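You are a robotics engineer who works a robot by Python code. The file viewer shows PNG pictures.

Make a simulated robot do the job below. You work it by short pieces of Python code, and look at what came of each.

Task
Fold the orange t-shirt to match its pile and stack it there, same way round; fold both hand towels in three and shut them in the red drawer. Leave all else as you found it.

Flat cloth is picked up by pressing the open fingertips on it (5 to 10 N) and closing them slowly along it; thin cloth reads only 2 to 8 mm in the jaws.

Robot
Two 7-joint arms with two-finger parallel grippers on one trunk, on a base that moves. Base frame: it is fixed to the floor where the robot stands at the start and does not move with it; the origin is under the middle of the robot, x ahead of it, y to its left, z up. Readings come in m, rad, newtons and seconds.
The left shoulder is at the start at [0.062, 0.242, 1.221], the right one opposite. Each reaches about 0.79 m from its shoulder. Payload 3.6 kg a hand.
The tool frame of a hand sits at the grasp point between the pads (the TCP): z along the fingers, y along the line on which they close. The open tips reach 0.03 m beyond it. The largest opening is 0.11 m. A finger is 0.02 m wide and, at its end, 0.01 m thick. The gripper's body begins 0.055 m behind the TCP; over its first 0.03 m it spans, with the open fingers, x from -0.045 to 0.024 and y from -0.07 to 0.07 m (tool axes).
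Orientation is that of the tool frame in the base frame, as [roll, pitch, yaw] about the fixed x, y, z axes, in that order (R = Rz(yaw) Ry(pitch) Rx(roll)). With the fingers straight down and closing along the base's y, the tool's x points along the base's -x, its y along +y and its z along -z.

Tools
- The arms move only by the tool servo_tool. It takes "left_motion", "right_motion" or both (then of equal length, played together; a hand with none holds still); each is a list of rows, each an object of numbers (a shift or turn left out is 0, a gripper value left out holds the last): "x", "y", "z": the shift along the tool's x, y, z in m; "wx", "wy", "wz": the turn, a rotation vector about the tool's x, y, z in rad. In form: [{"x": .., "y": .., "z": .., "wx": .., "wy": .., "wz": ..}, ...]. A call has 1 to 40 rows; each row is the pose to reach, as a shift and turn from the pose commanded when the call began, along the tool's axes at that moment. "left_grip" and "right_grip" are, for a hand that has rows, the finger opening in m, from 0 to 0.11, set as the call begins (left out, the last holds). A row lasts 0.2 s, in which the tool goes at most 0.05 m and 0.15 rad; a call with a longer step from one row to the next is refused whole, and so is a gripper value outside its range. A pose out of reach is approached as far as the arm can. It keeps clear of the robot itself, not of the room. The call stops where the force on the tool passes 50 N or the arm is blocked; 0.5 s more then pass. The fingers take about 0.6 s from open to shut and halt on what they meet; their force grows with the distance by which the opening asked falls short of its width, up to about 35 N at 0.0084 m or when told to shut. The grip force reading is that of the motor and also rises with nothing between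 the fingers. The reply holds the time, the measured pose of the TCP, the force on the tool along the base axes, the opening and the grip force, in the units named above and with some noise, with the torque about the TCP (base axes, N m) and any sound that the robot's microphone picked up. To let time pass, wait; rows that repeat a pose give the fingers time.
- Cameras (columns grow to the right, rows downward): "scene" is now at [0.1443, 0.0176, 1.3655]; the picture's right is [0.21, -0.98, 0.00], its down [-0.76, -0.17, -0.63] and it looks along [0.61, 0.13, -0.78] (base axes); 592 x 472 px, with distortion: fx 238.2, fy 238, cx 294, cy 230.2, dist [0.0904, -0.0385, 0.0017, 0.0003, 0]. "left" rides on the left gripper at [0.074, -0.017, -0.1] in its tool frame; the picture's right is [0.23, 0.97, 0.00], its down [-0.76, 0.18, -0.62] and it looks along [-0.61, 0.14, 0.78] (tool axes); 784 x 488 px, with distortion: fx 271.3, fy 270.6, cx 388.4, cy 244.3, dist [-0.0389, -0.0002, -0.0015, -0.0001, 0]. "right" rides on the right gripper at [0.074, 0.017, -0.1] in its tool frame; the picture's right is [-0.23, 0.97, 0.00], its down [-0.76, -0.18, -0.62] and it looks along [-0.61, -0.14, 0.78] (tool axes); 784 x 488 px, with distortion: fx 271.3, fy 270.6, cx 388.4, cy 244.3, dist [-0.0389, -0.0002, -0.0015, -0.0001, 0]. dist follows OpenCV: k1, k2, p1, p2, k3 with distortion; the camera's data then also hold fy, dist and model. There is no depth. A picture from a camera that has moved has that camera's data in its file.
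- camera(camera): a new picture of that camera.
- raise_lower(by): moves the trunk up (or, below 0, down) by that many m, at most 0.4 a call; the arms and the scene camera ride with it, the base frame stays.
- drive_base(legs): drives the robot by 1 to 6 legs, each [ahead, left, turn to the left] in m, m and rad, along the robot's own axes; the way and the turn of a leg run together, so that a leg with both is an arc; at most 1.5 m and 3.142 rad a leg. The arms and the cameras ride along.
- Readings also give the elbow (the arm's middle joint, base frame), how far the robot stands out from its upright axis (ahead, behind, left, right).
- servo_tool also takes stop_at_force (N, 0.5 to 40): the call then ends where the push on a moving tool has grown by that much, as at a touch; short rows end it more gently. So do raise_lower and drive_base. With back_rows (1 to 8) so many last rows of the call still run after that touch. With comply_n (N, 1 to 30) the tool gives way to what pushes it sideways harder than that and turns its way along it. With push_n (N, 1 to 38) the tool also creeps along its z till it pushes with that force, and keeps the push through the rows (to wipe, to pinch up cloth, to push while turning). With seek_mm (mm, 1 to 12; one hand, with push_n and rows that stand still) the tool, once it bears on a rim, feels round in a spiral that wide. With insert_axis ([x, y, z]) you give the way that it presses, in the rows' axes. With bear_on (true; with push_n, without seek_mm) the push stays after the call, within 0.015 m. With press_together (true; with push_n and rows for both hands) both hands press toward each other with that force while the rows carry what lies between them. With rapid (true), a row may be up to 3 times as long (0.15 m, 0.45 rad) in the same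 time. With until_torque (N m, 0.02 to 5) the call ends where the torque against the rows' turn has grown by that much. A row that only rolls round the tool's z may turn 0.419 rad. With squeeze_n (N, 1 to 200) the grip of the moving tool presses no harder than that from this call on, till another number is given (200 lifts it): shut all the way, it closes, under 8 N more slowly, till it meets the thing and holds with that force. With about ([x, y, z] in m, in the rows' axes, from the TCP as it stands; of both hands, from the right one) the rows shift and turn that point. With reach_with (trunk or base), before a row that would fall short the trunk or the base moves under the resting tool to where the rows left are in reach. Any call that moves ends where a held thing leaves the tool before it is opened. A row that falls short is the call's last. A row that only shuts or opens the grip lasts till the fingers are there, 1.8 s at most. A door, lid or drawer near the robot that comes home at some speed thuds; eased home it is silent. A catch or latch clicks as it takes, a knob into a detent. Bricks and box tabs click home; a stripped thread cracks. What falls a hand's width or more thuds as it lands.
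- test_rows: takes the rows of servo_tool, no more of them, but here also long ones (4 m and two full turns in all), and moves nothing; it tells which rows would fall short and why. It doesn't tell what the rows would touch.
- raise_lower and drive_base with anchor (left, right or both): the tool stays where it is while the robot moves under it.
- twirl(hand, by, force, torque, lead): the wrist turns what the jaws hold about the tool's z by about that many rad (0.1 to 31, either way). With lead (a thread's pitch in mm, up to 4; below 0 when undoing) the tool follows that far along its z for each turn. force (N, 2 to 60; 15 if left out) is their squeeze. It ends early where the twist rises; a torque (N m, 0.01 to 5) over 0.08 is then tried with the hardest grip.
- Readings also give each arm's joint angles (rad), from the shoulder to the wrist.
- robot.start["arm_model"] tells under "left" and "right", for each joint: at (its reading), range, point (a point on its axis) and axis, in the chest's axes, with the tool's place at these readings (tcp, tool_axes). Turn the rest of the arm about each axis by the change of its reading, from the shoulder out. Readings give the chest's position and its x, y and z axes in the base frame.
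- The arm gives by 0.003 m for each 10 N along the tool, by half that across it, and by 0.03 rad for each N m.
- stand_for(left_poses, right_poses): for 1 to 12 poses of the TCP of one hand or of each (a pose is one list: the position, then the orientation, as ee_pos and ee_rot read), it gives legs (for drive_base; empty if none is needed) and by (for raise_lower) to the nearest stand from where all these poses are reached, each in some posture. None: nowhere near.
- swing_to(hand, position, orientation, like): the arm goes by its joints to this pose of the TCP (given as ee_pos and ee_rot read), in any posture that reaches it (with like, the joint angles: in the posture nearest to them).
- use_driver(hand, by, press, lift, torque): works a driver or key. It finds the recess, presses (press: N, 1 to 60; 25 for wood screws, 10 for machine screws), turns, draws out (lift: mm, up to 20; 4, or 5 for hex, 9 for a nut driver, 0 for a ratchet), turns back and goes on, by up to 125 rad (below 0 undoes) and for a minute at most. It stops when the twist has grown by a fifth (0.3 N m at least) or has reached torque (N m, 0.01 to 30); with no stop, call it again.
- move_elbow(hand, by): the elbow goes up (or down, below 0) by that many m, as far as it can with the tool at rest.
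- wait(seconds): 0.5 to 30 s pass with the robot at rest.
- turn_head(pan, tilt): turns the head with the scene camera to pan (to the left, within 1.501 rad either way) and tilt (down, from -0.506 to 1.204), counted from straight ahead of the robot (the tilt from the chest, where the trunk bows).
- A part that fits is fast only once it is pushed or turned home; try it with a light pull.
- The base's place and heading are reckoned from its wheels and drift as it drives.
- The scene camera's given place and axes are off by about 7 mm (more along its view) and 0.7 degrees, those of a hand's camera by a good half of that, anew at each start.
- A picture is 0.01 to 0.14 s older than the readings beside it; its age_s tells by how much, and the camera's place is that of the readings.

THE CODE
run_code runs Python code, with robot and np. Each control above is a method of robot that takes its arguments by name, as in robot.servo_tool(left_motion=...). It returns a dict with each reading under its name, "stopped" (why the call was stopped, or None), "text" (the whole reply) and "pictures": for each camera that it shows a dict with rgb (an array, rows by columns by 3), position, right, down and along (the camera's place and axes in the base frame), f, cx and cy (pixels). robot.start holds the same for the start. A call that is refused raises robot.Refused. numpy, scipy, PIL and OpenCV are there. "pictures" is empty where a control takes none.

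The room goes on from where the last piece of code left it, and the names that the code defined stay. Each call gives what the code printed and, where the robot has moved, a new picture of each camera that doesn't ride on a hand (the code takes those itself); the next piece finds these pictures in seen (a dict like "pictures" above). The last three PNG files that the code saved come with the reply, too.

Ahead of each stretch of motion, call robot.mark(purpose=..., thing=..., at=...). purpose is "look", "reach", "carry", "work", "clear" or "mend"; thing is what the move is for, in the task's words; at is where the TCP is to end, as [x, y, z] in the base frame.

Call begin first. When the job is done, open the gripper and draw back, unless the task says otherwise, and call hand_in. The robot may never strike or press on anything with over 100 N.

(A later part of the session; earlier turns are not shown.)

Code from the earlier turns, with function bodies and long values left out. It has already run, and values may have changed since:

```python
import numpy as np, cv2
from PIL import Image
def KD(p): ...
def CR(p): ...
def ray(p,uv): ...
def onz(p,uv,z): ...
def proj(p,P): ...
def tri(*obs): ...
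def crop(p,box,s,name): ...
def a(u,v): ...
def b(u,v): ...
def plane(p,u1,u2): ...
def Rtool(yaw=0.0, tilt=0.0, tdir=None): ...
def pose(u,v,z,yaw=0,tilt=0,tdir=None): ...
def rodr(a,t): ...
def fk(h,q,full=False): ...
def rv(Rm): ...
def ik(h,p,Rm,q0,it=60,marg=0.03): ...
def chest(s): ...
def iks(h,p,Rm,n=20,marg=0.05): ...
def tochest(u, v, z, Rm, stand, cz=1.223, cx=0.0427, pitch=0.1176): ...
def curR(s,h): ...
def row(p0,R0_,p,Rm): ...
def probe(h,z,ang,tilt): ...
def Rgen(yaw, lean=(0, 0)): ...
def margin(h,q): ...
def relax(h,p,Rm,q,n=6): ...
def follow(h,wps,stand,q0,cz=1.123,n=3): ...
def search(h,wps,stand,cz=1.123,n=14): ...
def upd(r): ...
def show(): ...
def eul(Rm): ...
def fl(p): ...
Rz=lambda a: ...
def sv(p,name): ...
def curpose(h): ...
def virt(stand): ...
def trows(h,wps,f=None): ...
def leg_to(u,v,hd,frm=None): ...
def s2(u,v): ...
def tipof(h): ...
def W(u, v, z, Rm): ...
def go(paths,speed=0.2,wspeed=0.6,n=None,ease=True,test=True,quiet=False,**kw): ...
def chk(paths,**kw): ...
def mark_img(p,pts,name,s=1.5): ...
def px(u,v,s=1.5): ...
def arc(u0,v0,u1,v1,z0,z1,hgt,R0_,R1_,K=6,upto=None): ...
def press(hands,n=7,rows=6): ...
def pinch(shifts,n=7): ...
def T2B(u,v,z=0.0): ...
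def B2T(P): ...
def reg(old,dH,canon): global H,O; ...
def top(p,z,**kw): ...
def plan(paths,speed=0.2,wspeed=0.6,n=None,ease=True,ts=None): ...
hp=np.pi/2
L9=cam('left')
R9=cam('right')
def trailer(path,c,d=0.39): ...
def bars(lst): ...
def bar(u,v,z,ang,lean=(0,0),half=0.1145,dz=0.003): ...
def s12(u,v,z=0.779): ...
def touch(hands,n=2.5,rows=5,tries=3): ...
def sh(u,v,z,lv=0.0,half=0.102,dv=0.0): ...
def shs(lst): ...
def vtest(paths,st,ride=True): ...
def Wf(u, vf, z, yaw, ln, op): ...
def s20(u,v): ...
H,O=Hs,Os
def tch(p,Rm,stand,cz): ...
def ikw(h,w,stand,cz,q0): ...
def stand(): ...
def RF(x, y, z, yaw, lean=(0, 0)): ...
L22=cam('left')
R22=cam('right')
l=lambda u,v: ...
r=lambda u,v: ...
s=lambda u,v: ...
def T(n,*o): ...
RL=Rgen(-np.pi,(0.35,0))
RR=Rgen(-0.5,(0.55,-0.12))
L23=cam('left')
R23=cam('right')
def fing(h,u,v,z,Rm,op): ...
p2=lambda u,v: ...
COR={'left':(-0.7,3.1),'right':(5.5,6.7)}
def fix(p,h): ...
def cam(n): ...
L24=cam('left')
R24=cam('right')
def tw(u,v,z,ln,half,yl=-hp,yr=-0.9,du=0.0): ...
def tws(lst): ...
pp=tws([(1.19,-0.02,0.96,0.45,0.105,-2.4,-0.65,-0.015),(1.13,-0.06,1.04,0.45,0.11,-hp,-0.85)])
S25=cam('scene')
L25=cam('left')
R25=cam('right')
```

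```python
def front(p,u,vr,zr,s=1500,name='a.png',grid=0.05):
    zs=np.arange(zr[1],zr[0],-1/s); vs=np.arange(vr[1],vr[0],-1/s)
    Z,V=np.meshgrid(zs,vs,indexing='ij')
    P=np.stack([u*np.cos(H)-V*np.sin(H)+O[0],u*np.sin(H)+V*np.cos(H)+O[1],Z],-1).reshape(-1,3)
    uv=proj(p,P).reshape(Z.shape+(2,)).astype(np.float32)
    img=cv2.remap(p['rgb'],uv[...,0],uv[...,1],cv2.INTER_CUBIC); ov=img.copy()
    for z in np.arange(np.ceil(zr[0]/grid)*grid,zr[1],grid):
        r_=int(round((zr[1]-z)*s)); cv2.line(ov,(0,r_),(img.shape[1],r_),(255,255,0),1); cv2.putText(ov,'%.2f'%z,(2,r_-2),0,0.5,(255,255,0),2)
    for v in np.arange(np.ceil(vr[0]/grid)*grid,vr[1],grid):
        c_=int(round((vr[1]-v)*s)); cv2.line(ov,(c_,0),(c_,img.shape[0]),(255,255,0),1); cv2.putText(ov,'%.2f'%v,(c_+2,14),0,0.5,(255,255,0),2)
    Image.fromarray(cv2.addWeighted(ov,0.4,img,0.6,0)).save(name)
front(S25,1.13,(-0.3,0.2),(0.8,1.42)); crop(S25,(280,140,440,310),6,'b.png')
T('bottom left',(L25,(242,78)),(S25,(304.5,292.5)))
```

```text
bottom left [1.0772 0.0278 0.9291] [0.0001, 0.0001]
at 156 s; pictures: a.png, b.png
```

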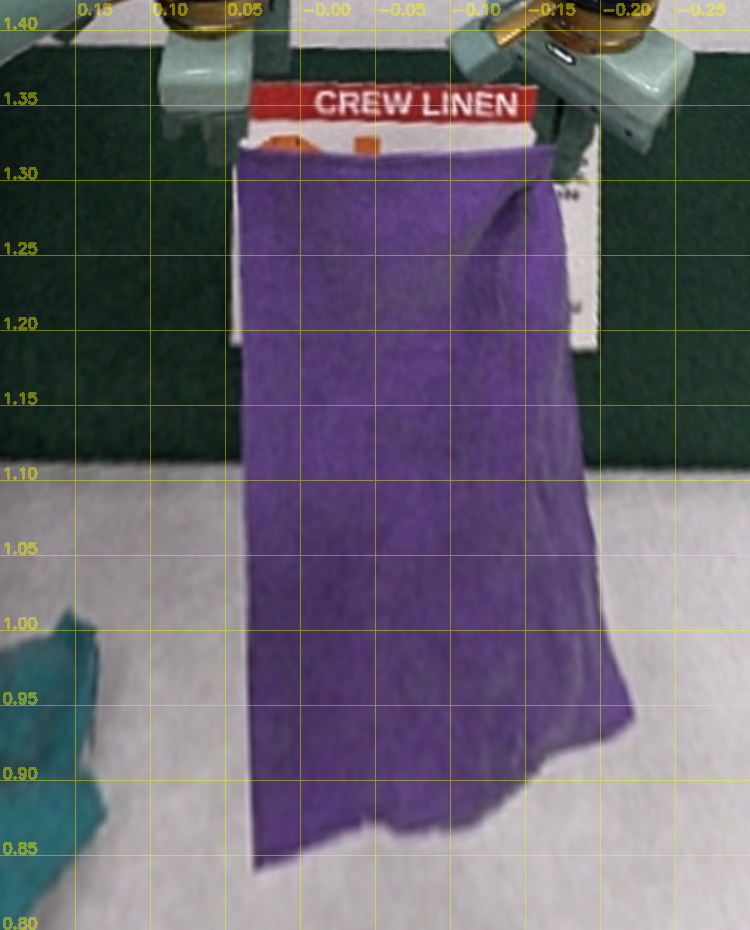

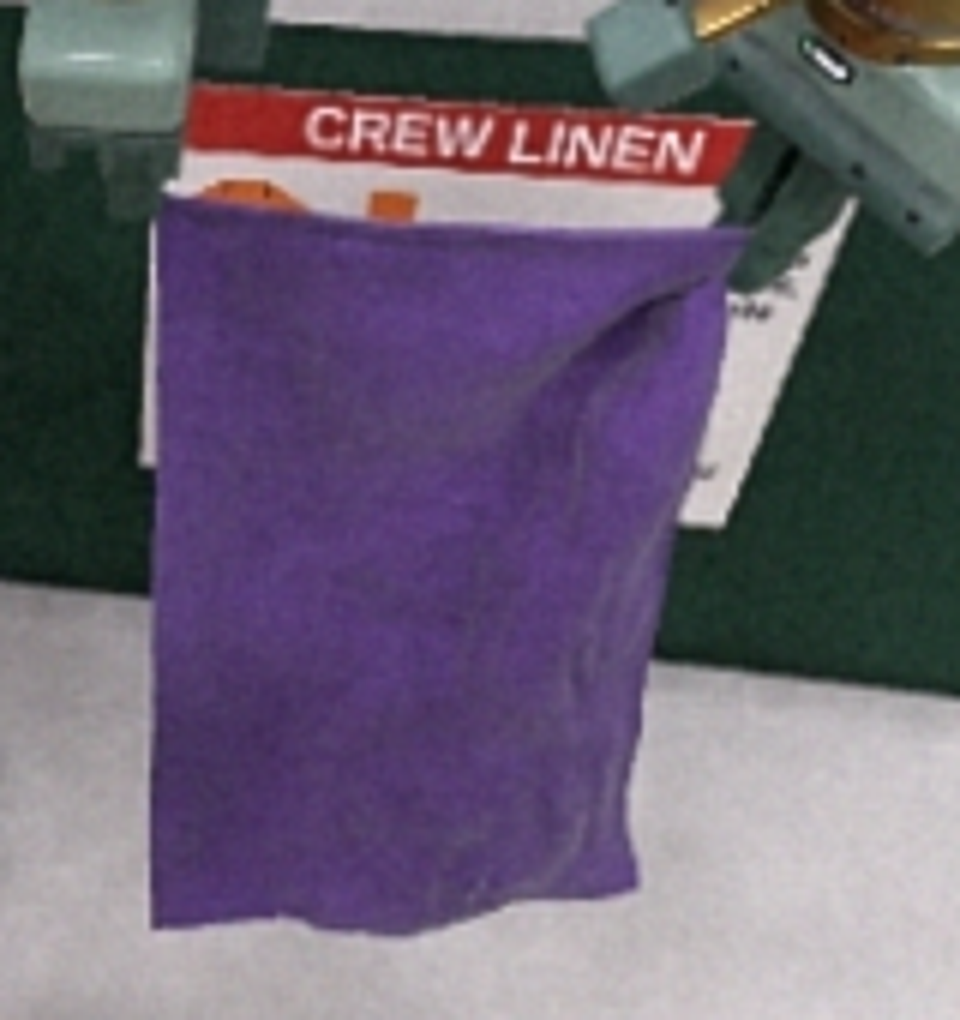

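```python
Hs,Os=H,O.copy(); H=0.212; O=np.array([-0.0013,0.0235,0])
print('things behind',B2T(onz(R9,[px(1020,530),px(1045,345)],0.0)),B2T(onz(L9,[px(90,510)],0.0)))
H,O=Hs,Os
go({'left':[RF(0.56,0.108,1.32,-hp,(0.45,0))],'right':[RF(0.56,-0.108,1.32,-0.85,(0.45,0))]},speed=0.12)
upd(robot.drive_base(legs=[leg_to(0.12,-0.56,0.0)])); 
upd(robot.raise_lower(by=-0.27)); show()
S26=cam('scene'); top(S26,0.777,name='a.png');
```

```text
things behind [[-0.8958  1.63    0.    ]
 [-0.4465  0.3834  0.    ]] [[-1.1233 -2.3561  0.    ]]
t 160.7 stop None stand [ 0.527 -0.027] 0.159 chest [0.5295, 0.1308, 1.422] pitch 0.019
  left [1.0482 0.1658 1.3494] F [0.4, -1.2, -0.3] open 0.0015 35.2 q [ 1.57  0.42 -1.23  1.57  1.86 -2.11  0.2 ] elb [0.79 0.36 1.43]
  right [ 1.0843 -0.048   1.348 ] F [-0.1, 1.7, -1.1] open 0.004 31.5 q [ 1.79  0.46 -1.55  1.57  1.9  -1.79  2.53] elb [ 0.89 -0.33  1.48]
  >> ["left joints allow a turn about the tool's z of: [3.316, -2.967]", "right joints allow a turn about the tool's z of: [0.524, -5.76]"]
  tips [1.061  0.1681 1.3224] [ 1.0973 -0.0461  1.321 ]
t 170.2 stop None stand [ 0.106 -0.547] -0.021 chest [0.2861, -0.4597, 1.1523] pitch 0.18
  left [ 0.6497 -0.4506  1.0797] F [-0.2, -0.4, -0.5] open 0.0015 35.2 q [ 1.94  0.53 -1.48  1.82  1.97 -1.94  0.35] elb [ 0.47 -0.18  1.2 ]
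  right [ 0.6469 -0.6661  1.0794] F [-0.2, 1.4, -0.9] open 0.004 31.0 q [ 2.12  0.53 -1.7   1.82  1.97 -1.72  2.69] elb [ 0.45 -0.93  1.25]
at 170 s; pictures: scene, a.png
```

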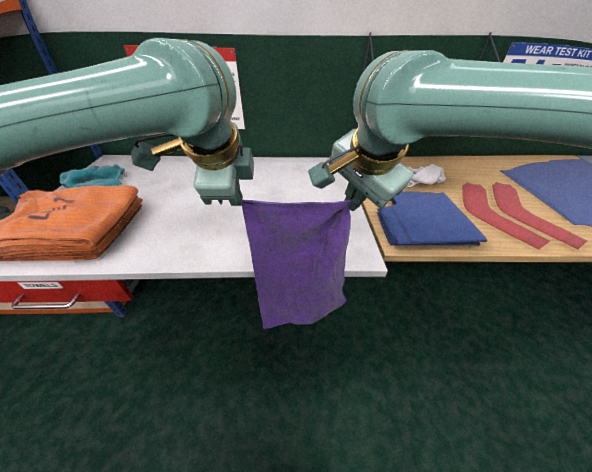

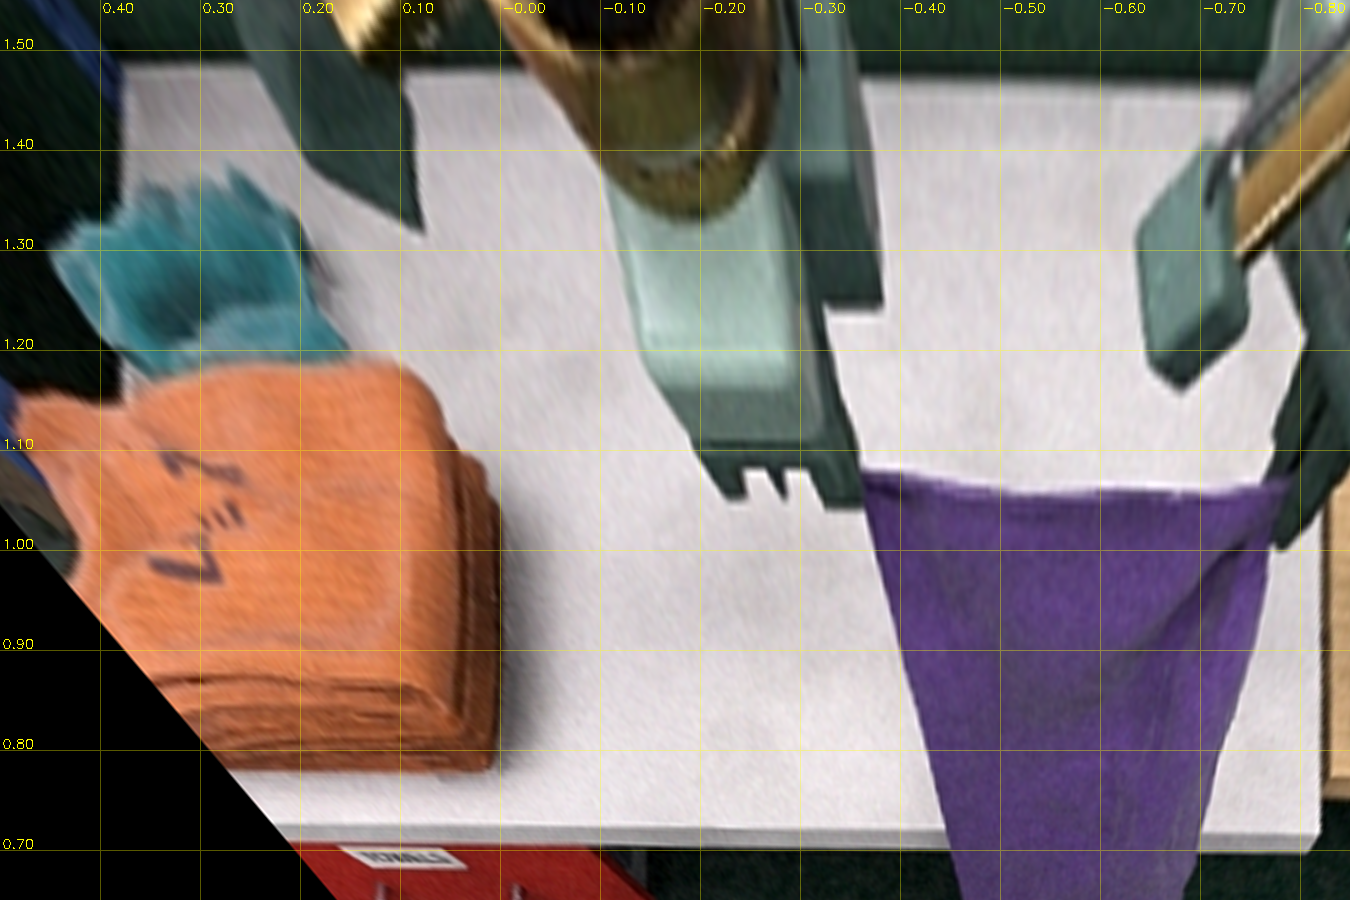

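```python
reg((0.716,-0.82),-0.012,(0.738,-0.80)); print(stand(),tipof('left'),tipof('right'))
robot.mark(purpose='work',thing='purple hand towel',at=fl(T2B(1.02,-0.55,1.01)))
go({'left':[RF(0.57,0.108,0.975,-hp,(0.5,0))],'right':[RF(0.57,-0.108,0.975,-0.85,(0.5,0))]},speed=0.12,quiet=True)
upd(robot.drive_base(legs=[leg_to(0.44,stand()[1]-0.02,0.0)])); show()
S27=cam('scene'); top(S27,0.777,name='a.png',vr=(-0.85,-0.2),ur=(0.68,1.3),s=1500,grid=0.05); sv(cam('left'),'l.png'); sv(cam('right'),'r.png')
```

```text
H 0.20700000000000002 O [-0.0068  0.0259  0.    ]
(np.float64(0.12519612873702018), np.float64(-0.5344507833815055), -0.009000000000000008) [ 0.6802 -0.4314  1.0527] [ 0.6802 -0.6472  1.0525]
t 177.0 stop None stand [ 0.434 -0.551] 0.005 chest [0.5956, -0.4121, 1.1523] pitch 0.181
  left [ 0.9939 -0.4447  1.0005] F [0.2, -0.8, -0.5] open 0.0015 35.1 q [ 1.75  0.54 -1.51  1.86  1.67 -1.81  0.31] elb [ 0.8  -0.17  1.15]
  right [ 0.9939 -0.6612  0.9991] F [0.3, 1.9, -1.1] open 0.004 31.1 q [ 1.94  0.54 -1.75  1.86  1.68 -1.59  2.71] elb [ 0.8  -0.93  1.2 ]
at 178 s; pictures: scene, a.png, l.png, r.png
```

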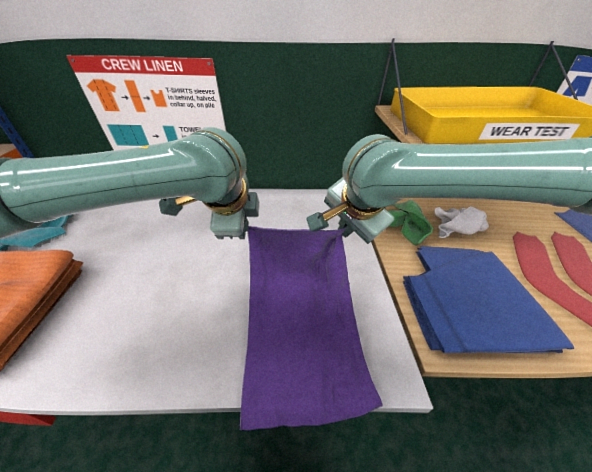

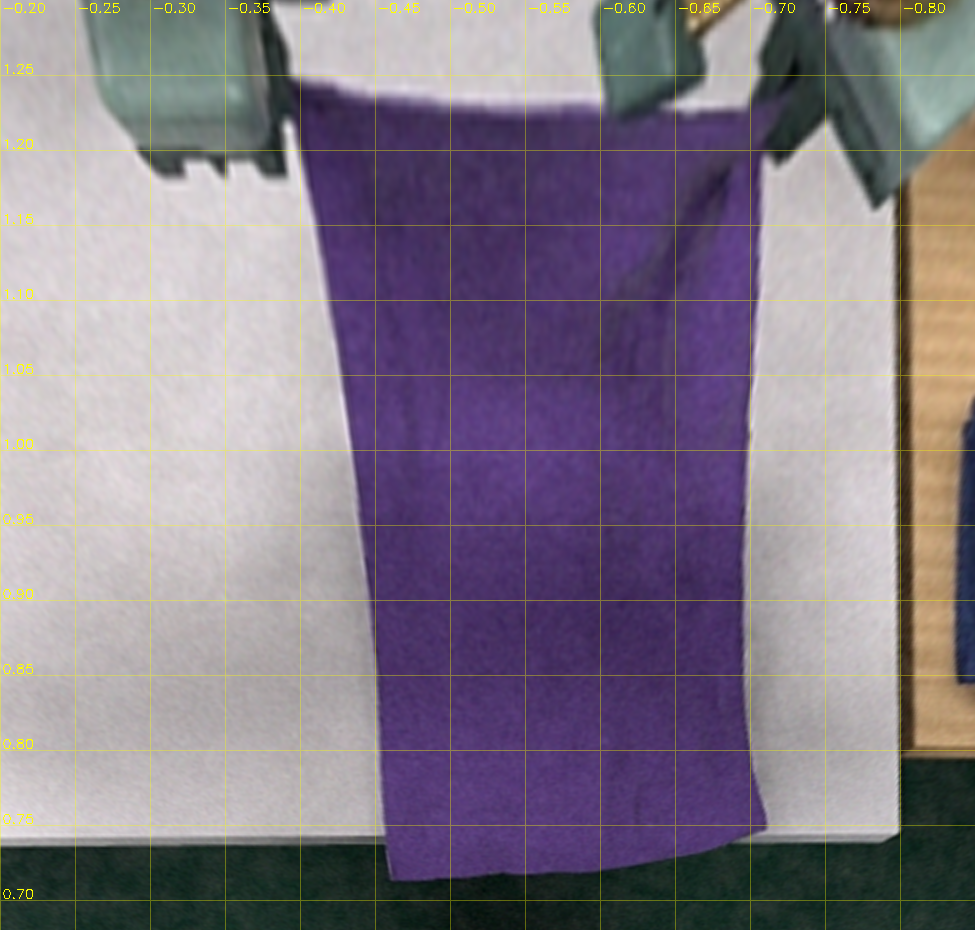

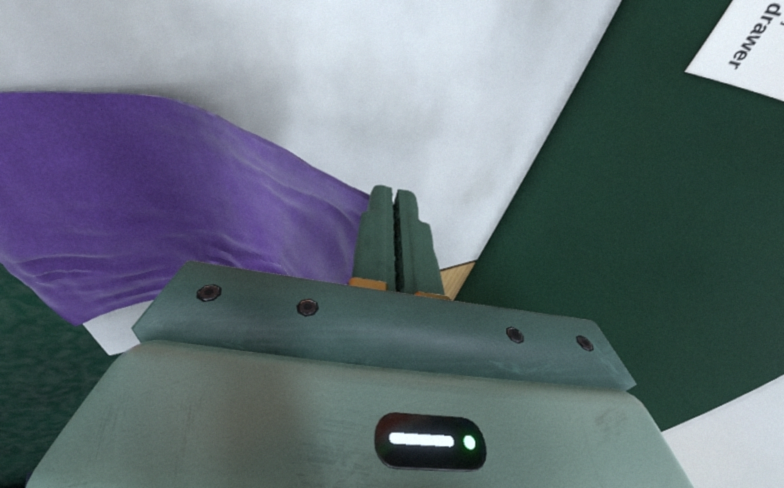

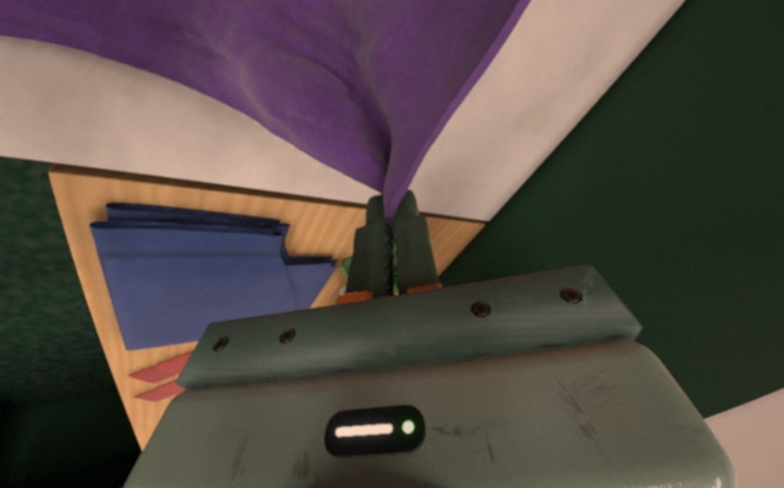

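```python
def tw2(u,z,ln,v=-0.555,half=0.108,du=0.008,yr=-0.85,yl=-hp):
    return W(u+du,v+half,z,Rgen(yl,(ln,0))),W(u-du,v-half,z,Rgen(yr,(ln,0)))
def tws2(lst):
    b_=[tw2(*x) for x in lst]; return {'left':[x[0] for x in b_],'right':[x[1] for x in b_]}
pp=tws2([(1.08,0.935,0.52),(1.135,0.855,0.55)])
go(pp,speed=0.12)
S28=cam('scene'); top(S28,0.777,name='a.png',vr=(-0.85,-0.2),ur=(0.68,1.3),s=1500,grid=0.05); sv(cam('left'),'l.png'); sv(cam('right'),'r.png')
```

```text
t 179.7 stop None stand [ 0.434 -0.551] 0.005 chest [0.5952, -0.4122, 1.1524] pitch 0.181
  left [ 1.1269 -0.4475  0.8809] F [-0.3, -1.7, -0.1] open 0.0015 35.5 q [ 1.5   0.29 -1.48  1.14  1.28 -1.35 -0.23] elb [ 0.82 -0.25  1.07]
  right [ 1.1106 -0.6627  0.8809] F [0.3, 2.8, -1.0] open 0.004 30.5 q [ 1.63  0.34 -1.72  1.25  1.36 -1.25  2.31] elb [ 0.82 -0.87  1.11]
  >> ["left joints allow a turn about the tool's z of: [2.793, -4.014]", "right joints allow a turn about the tool's z of: [0.698, -5.236]"]
  tips [ 1.1425 -0.4475  0.8553] [ 1.1262 -0.6627  0.8553]
at 180 s; pictures: scene, a.png, l.png, r.png
```

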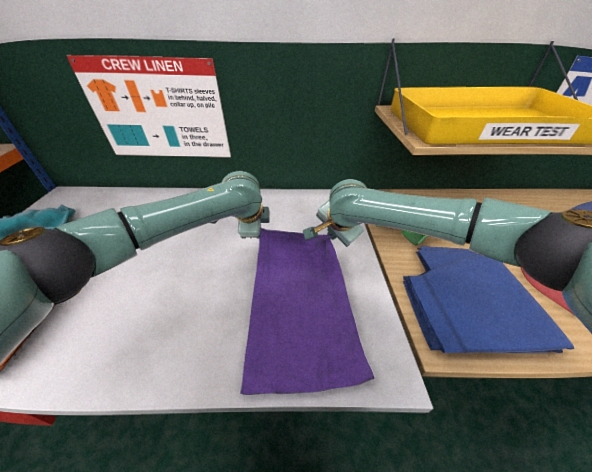

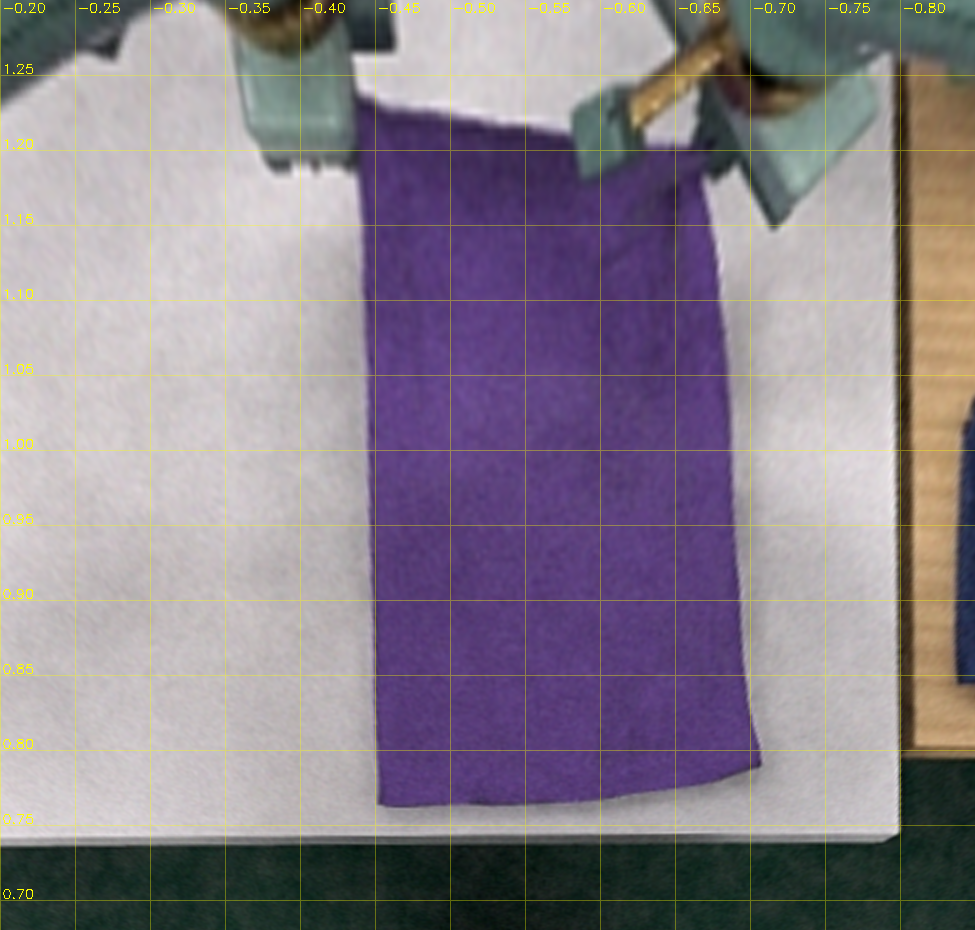

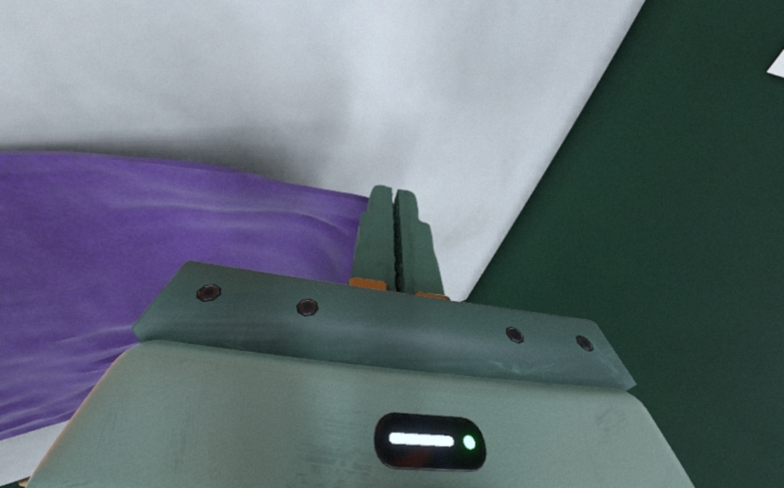

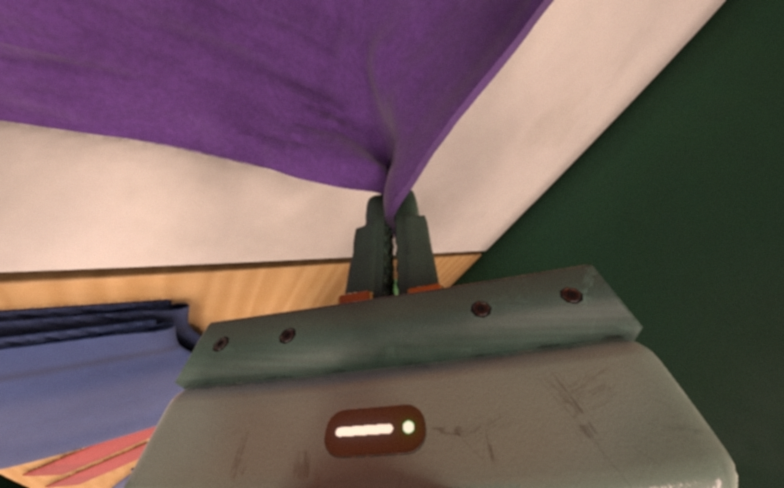

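```python
robot.mark(purpose='work',thing='purple hand towel',at=fl(T2B(0.91,-0.56,0.82)))
pp=tws2([(1.095,0.887,0.6,-0.556,0.108,0.003),(1.035,0.885,0.65,-0.558,0.108,-0.005),(0.972,0.848,0.7,-0.559,0.108,-0.011),(0.935,0.803,0.72,-0.56,0.108,-0.014,-0.75)])
go(pp,speed=0.1)
S29=cam('scene'); top(S29,0.78,name='a.png',vr=(-0.85,-0.2),ur=(0.68,1.3),s=1500,grid=0.05); sv(cam('left'),'l.png'); sv(cam('right'),'r.png')
```

```text
t 183.6 stop None stand [ 0.434 -0.551] 0.005 chest [0.5954, -0.4124, 1.1523] pitch 0.181
  left [ 0.9026 -0.453   0.825 ] F [-0.1, 0.1, -0.4] open 0.0015 34.7 q [ 1.28  0.56 -1.72  2.12  0.87 -1.83  0.69] elb [ 0.76 -0.17  1.02]
  right [ 0.9294 -0.6684  0.8253] F [0.4, 1.4, -0.5] open 0.0037 30.6 q [ 1.27  0.61 -1.67  2.06  0.83 -1.71  2.88] elb [ 0.76 -0.95  1.02]
  >> ["left joints allow a turn about the tool's z of: [4.363, -3.665]", "right joints allow a turn about the tool's z of: [1.396, -6.283]"]
  tips [ 0.9225 -0.4529  0.8025] [ 0.9493 -0.6684  0.8029]
at 184 s; pictures: scene, a.png, l.png, r.png
```

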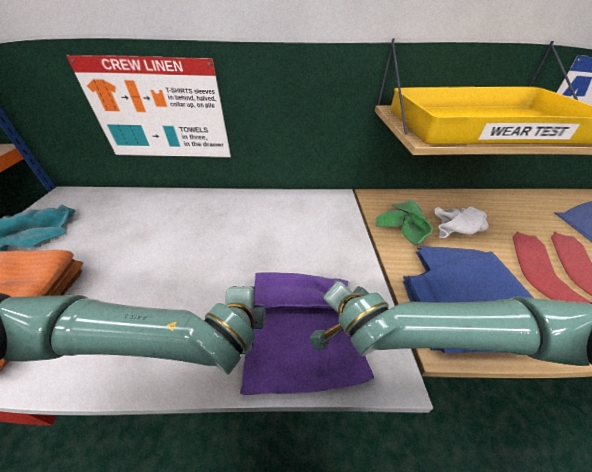

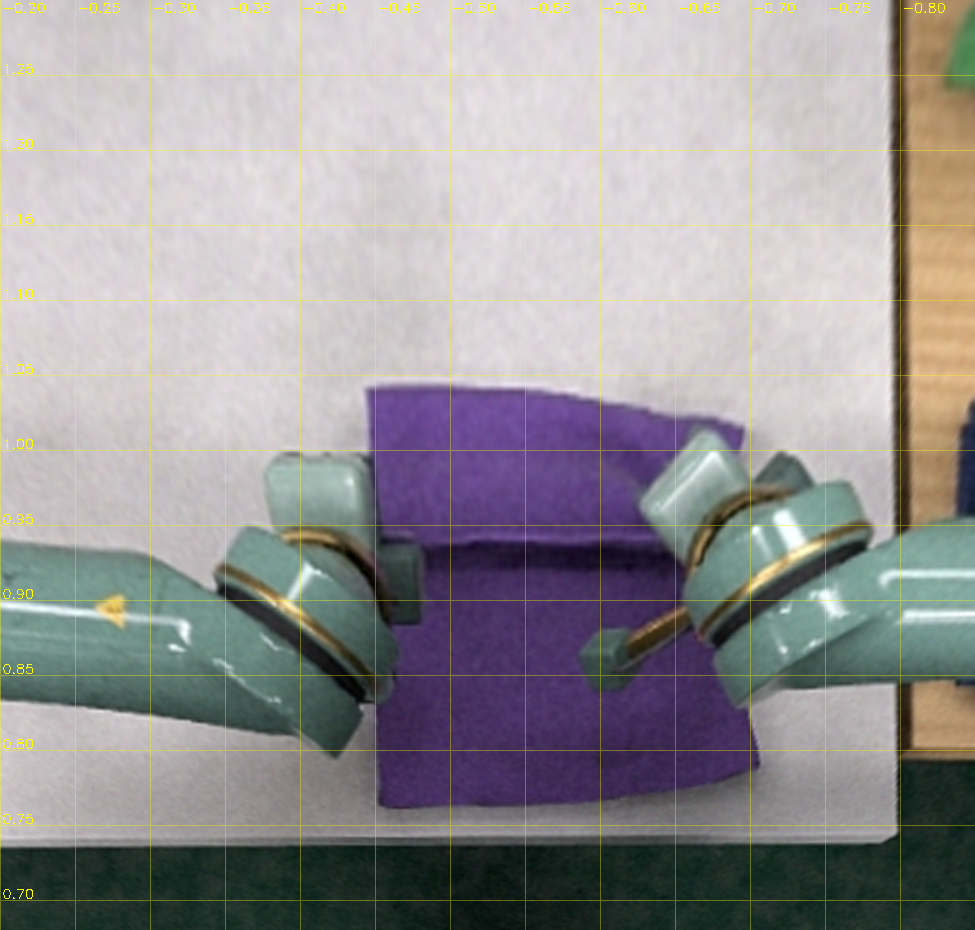

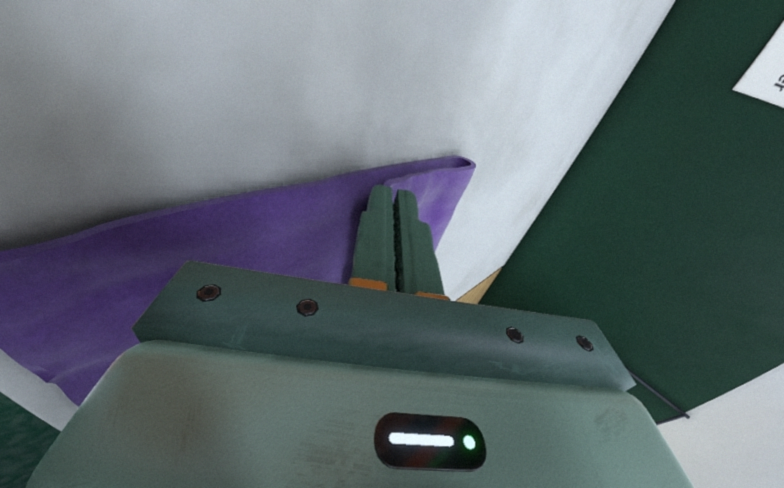

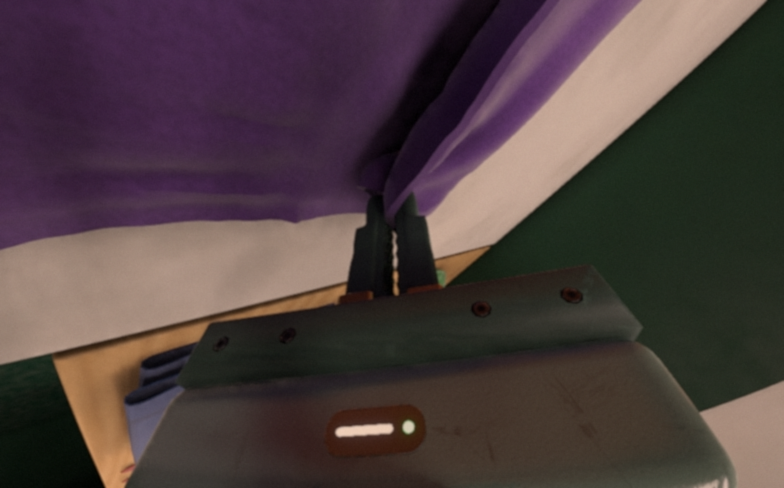

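```python
for yr,ln_ in ((-1.3,0.7),(-1.57,0.7),(-1.8,0.7),(-1.57,0.5)):
    chk({'right':[W(0.955,-0.668,0.80,Rgen(yr,(ln_,0)))]},speed=0.1)
R29=cam('right'); crop(R29,(250,0,700,280),3,'r.png'); crop(S29,(225,255,395,405),7,'a.png')
```

```text
6 every row is in reach
8 every row is in reach
11 every row is in reach
9 every row is in reach
at 184 s; pictures: scene, r.png, a.png
```

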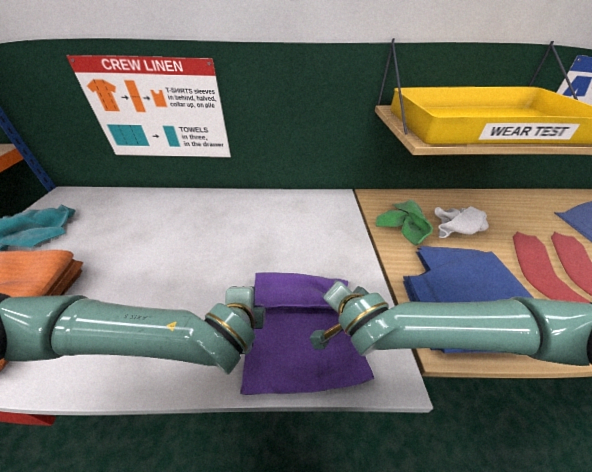

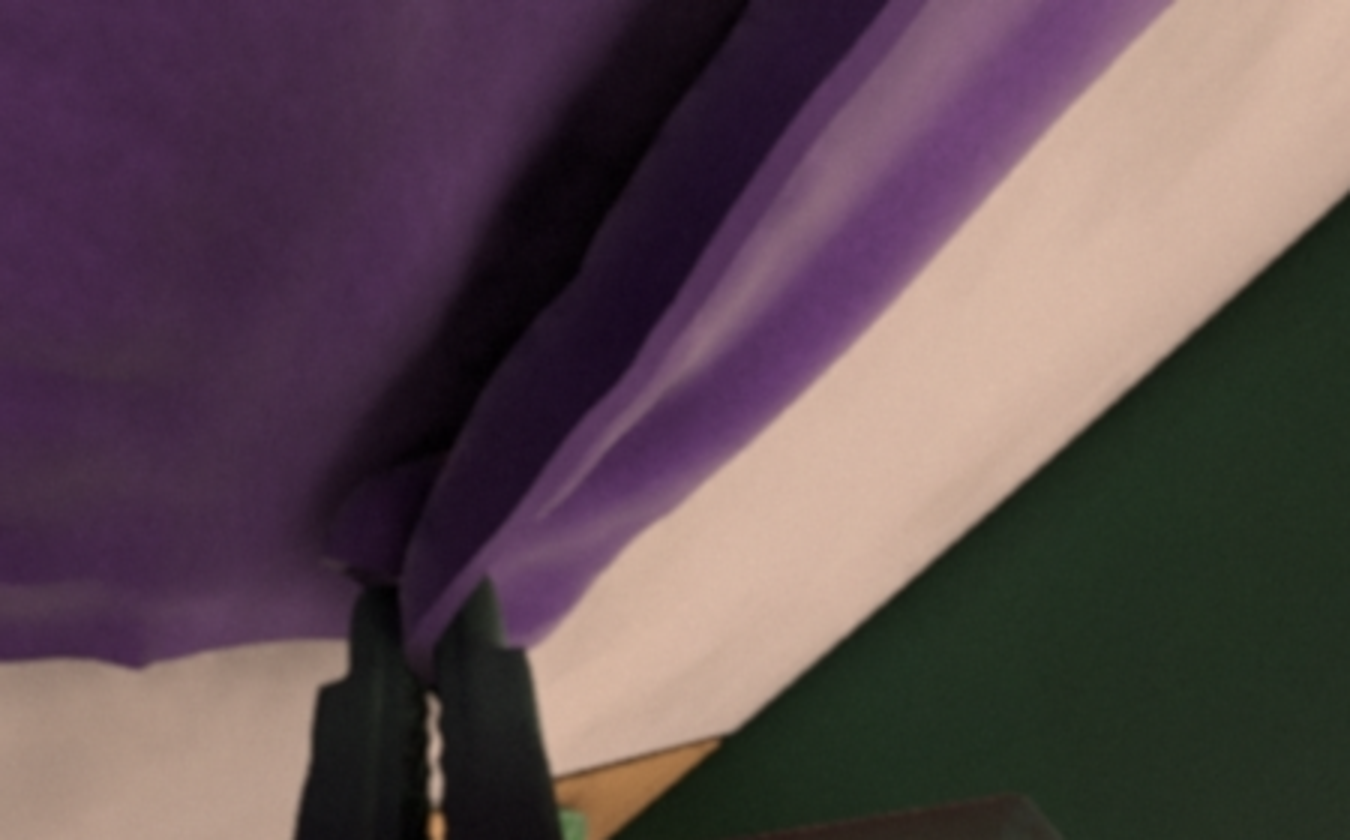

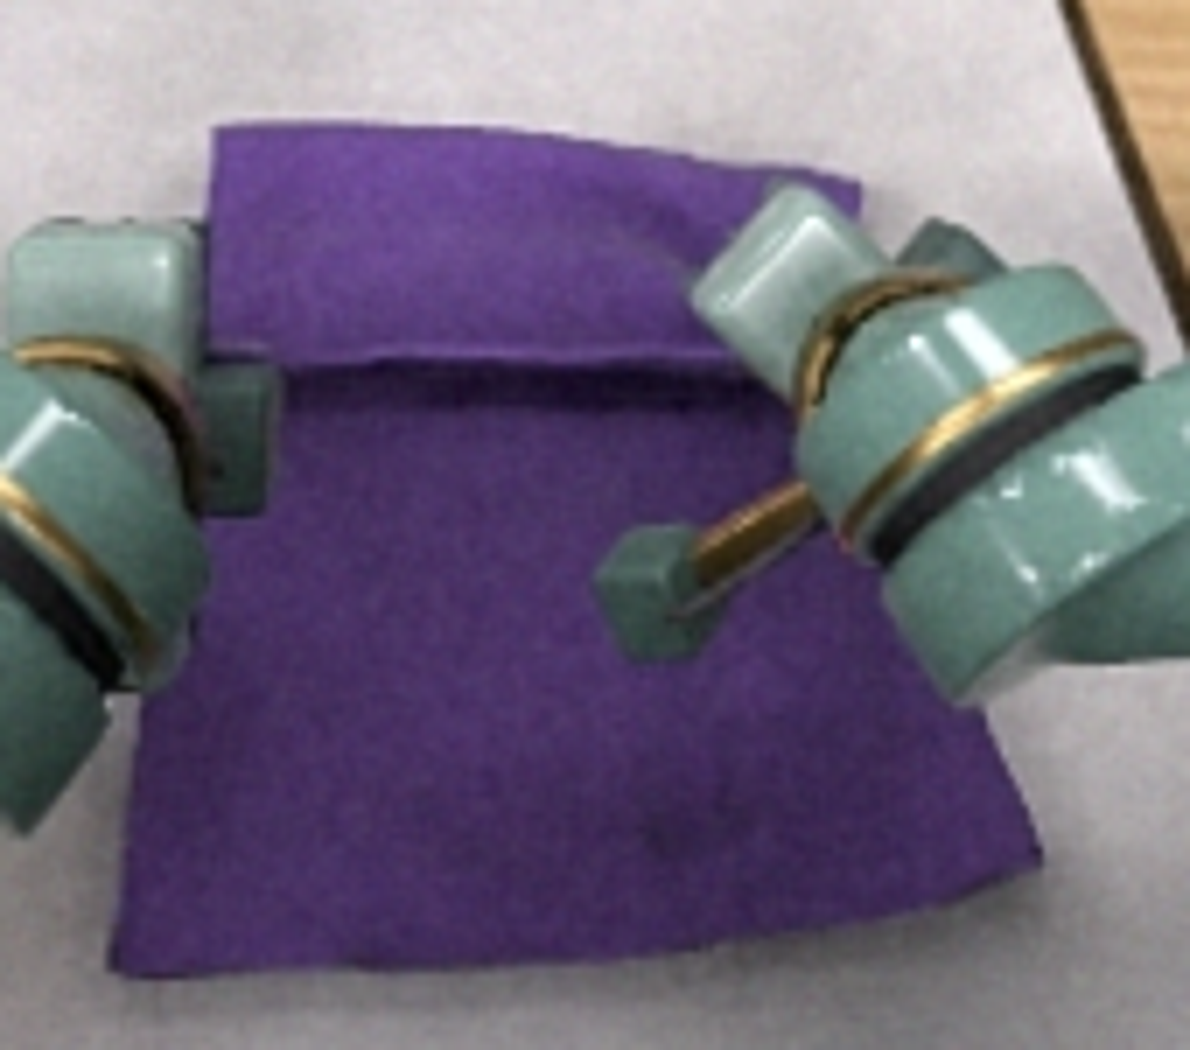

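```python
go({'right':[W(0.972,-0.668,0.835,Rgen(-1.2,(0.7,0))),W(0.958,-0.671,0.80,Rgen(-1.6,(0.7,0)))],'left':[W(0.923,-0.453,0.80,Rgen(-hp,(0.72,0))),W(0.921,-0.454,0.796,Rgen(-hp,(0.72,0)))]},speed=0.08)
S30=cam('scene'); top(S30,0.78,name='a.png',vr=(-0.85,-0.2),ur=(0.68,1.3),s=1500,grid=0.05); sv(cam('right'),'r.png')
```

```text
t 185.8 stop None stand [ 0.434 -0.551] 0.005 chest [0.5952, -0.4123, 1.1521] pitch 0.181
  left [ 0.9003 -0.4541  0.8186] F [-0.4, 0.5, -0.2] open 0.0015 34.9 q [ 1.28  0.56 -1.74  2.11  0.85 -1.82  0.71] elb [ 0.77 -0.17  1.02]
  right [ 0.9389 -0.6708  0.8224] F [0.7, 0.7, -0.6] open 0.0037 30.5 q [ 0.53  0.34 -0.76  2.02  0.58 -1.86  3.01] elb [ 0.64 -0.88  0.87]
  >> ["left joints allow a turn about the tool's z of: [4.363, -3.665]", "right joints allow a turn about the tool's z of: [0.524, -6.283]"]
  tips [ 0.9201 -0.4541  0.7961] [ 0.9582 -0.6708  0.7994]
at 186 s; pictures: scene, a.png, r.png
```

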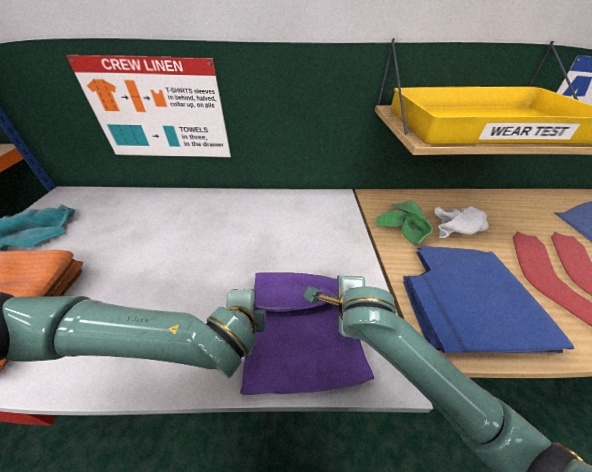

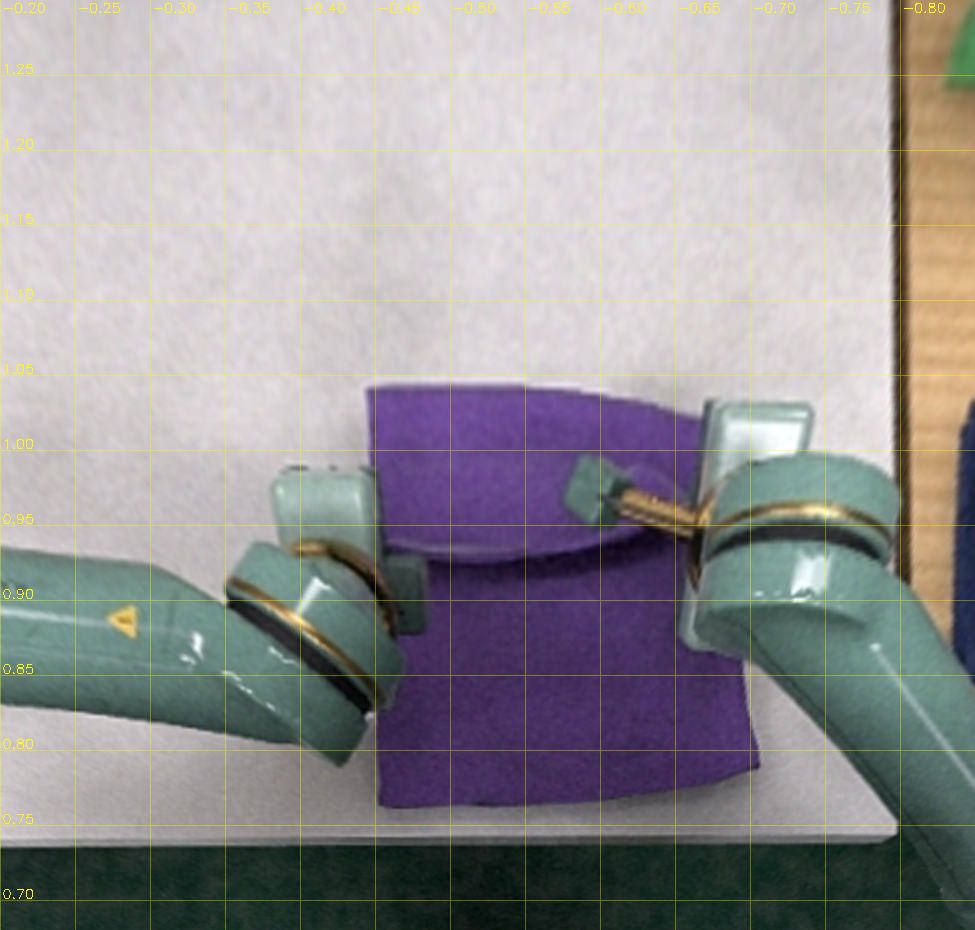

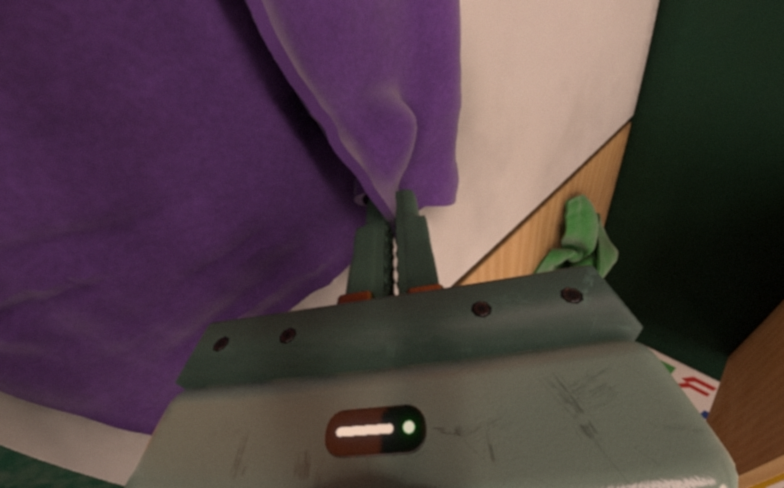

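```python
robot.mark(purpose='mend',thing='purple hand towel',at=fl(T2B(0.92,-0.56,0.82)))
Rl=lambda ln:Rgen(-hp,(ln,0)); Rr=lambda ln,y=-1.45:Rgen(y,(ln,0))
pp={'left':[W(0.97,-0.453,0.86,Rl(0.65)),W(1.06,-0.451,0.885,Rl(0.55)),W(1.125,-0.449,0.85,Rl(0.5)),W(1.155,-0.448,0.812,Rl(0.5))],
    'right':[W(0.98,-0.669,0.87,Rr(0.65,-1.5)),W(1.06,-0.667,0.875,Rr(0.55,-1.4)),W(1.115,-0.665,0.84,Rr(0.5,-1.3)),W(1.138,-0.664,0.808,Rr(0.5,-1.3))]}
chk(pp,speed=0.12)
go(pp,speed=0.12)
S31=cam('scene'); top(S31,0.78,name='a.png',vr=(-0.85,-0.2),ur=(0.68,1.3),s=1500,grid=0.05); sv(cam('right'),'r.png')
```

```text
13 every row is in reach
t 189.2 stop None stand [ 0.434 -0.551] 0.005 chest [0.5955, -0.4121, 1.1525] pitch 0.181
  left [ 1.1411 -0.4482  0.838 ] F [-0.4, 0.1, -0.6] open 0.0015 34.7 q [ 1.44  0.18 -1.46  0.89  1.28 -1.24 -0.39] elb [ 0.82 -0.28  1.06]
  right [ 1.1244 -0.664   0.8346] F [0.3, 0.8, -0.4] open 0.0037 30.6 q [ 1.03 -0.01 -0.5   1.03  0.64 -1.61  2.23] elb [ 0.77 -0.78  0.96]
  >> ["left joints allow a turn about the tool's z of: [2.618, -3.491]", "right joints allow a turn about the tool's z of: [1.222, -5.585]"]
  tips [ 1.1555 -0.4483  0.8117] [ 1.1388 -0.6641  0.8083]
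at 189 s; pictures: scene, a.png, r.png
```

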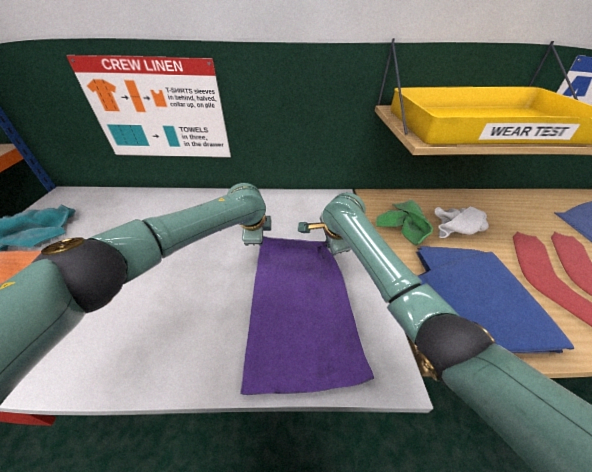

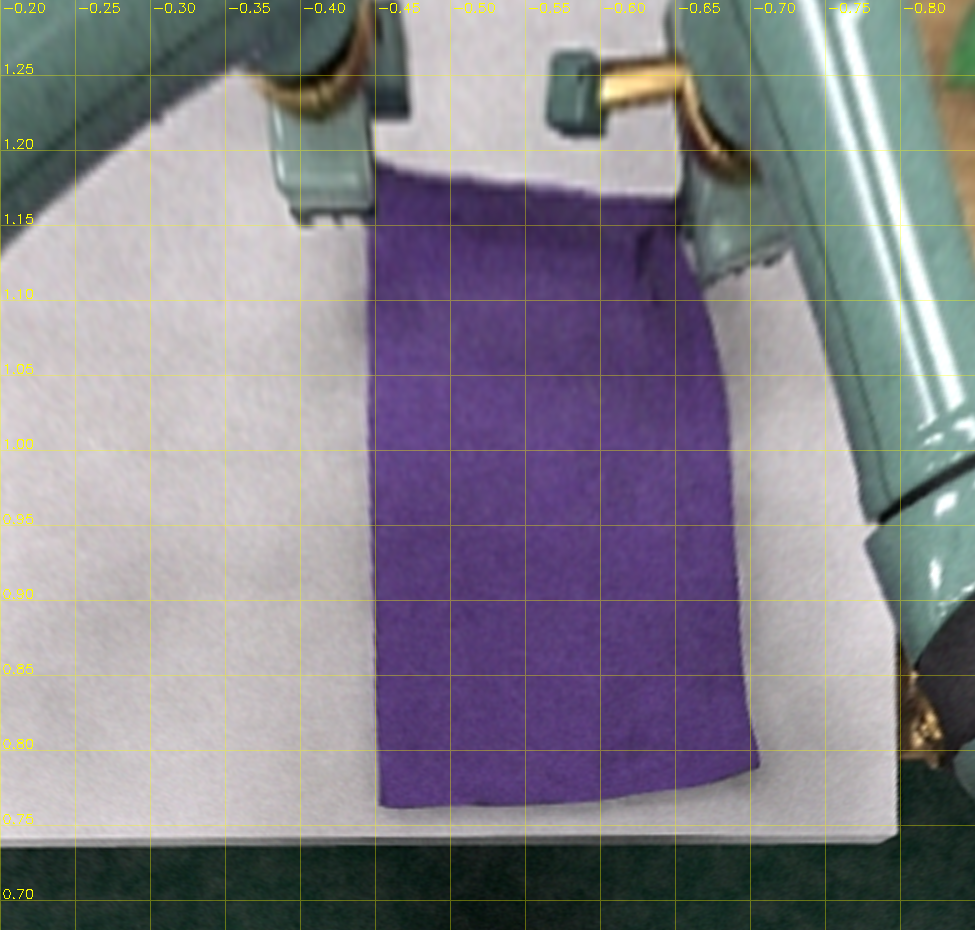

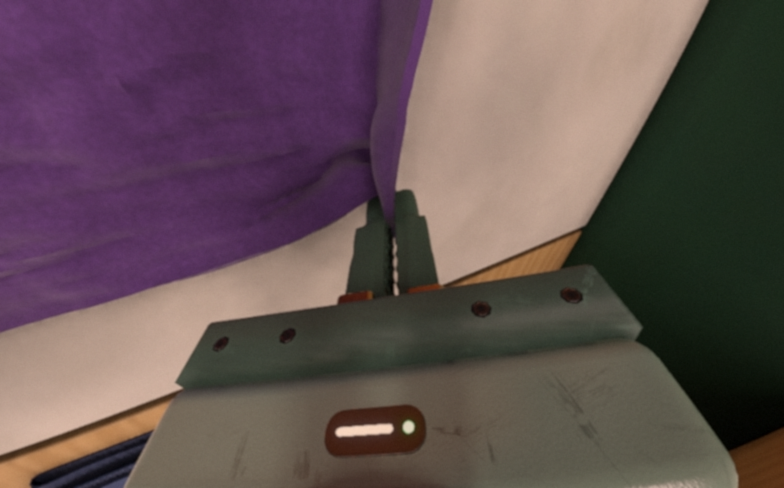

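```python
robot.mark(purpose='work',thing='purple hand towel',at=fl(T2B(0.92,-0.56,0.82)))
pp={'left':[W(1.12,-0.450,0.852,Rl(0.55)),W(1.045,-0.453,0.875,Rl(0.62)),W(0.965,-0.455,0.845,Rl(0.7)),W(0.922,-0.456,0.797,Rl(0.72))],
    'right':[W(1.115,-0.666,0.835,Rr(0.55,-1.3)),W(1.055,-0.669,0.848,Rr(0.62,-1.3)),W(0.992,-0.670,0.828,Rr(0.68,-1.3)),W(0.955,-0.671,0.798,Rr(0.7,-1.3))]}
go(pp,speed=0.09)
S32=cam('scene'); top(S32,0.78,name='a.png',vr=(-0.85,-0.2),ur=(0.68,1.3),s=1500,grid=0.05); sv(cam('right'),'r.png')
```

```text
t 193.0 stop None stand [ 0.434 -0.551] 0.005 chest [0.5953, -0.4124, 1.1524] pitch 0.181
  left [ 0.902  -0.4571  0.8202] F [0.3, 0.4, -0.4] open 0.0015 34.7 q [ 1.27  0.55 -1.72  2.1   0.86 -1.82  0.69] elb [ 0.76 -0.17  1.01]
  right [ 0.9347 -0.6717  0.8215] F [0.7, 1.0, -0.6] open 0.0037 30.3 q [ 0.39  0.2  -0.59  2.03  0.47 -1.84  2.5 ] elb [ 0.61 -0.84  0.85]
  >> ["left joints allow a turn about the tool's z of: [4.363, -3.665]", "right joints allow a turn about the tool's z of: [0.873, -6.283]"]
  tips [ 0.9217 -0.4572  0.7976] [ 0.9539 -0.6716  0.7985]
at 193 s; pictures: scene, a.png, r.png
```

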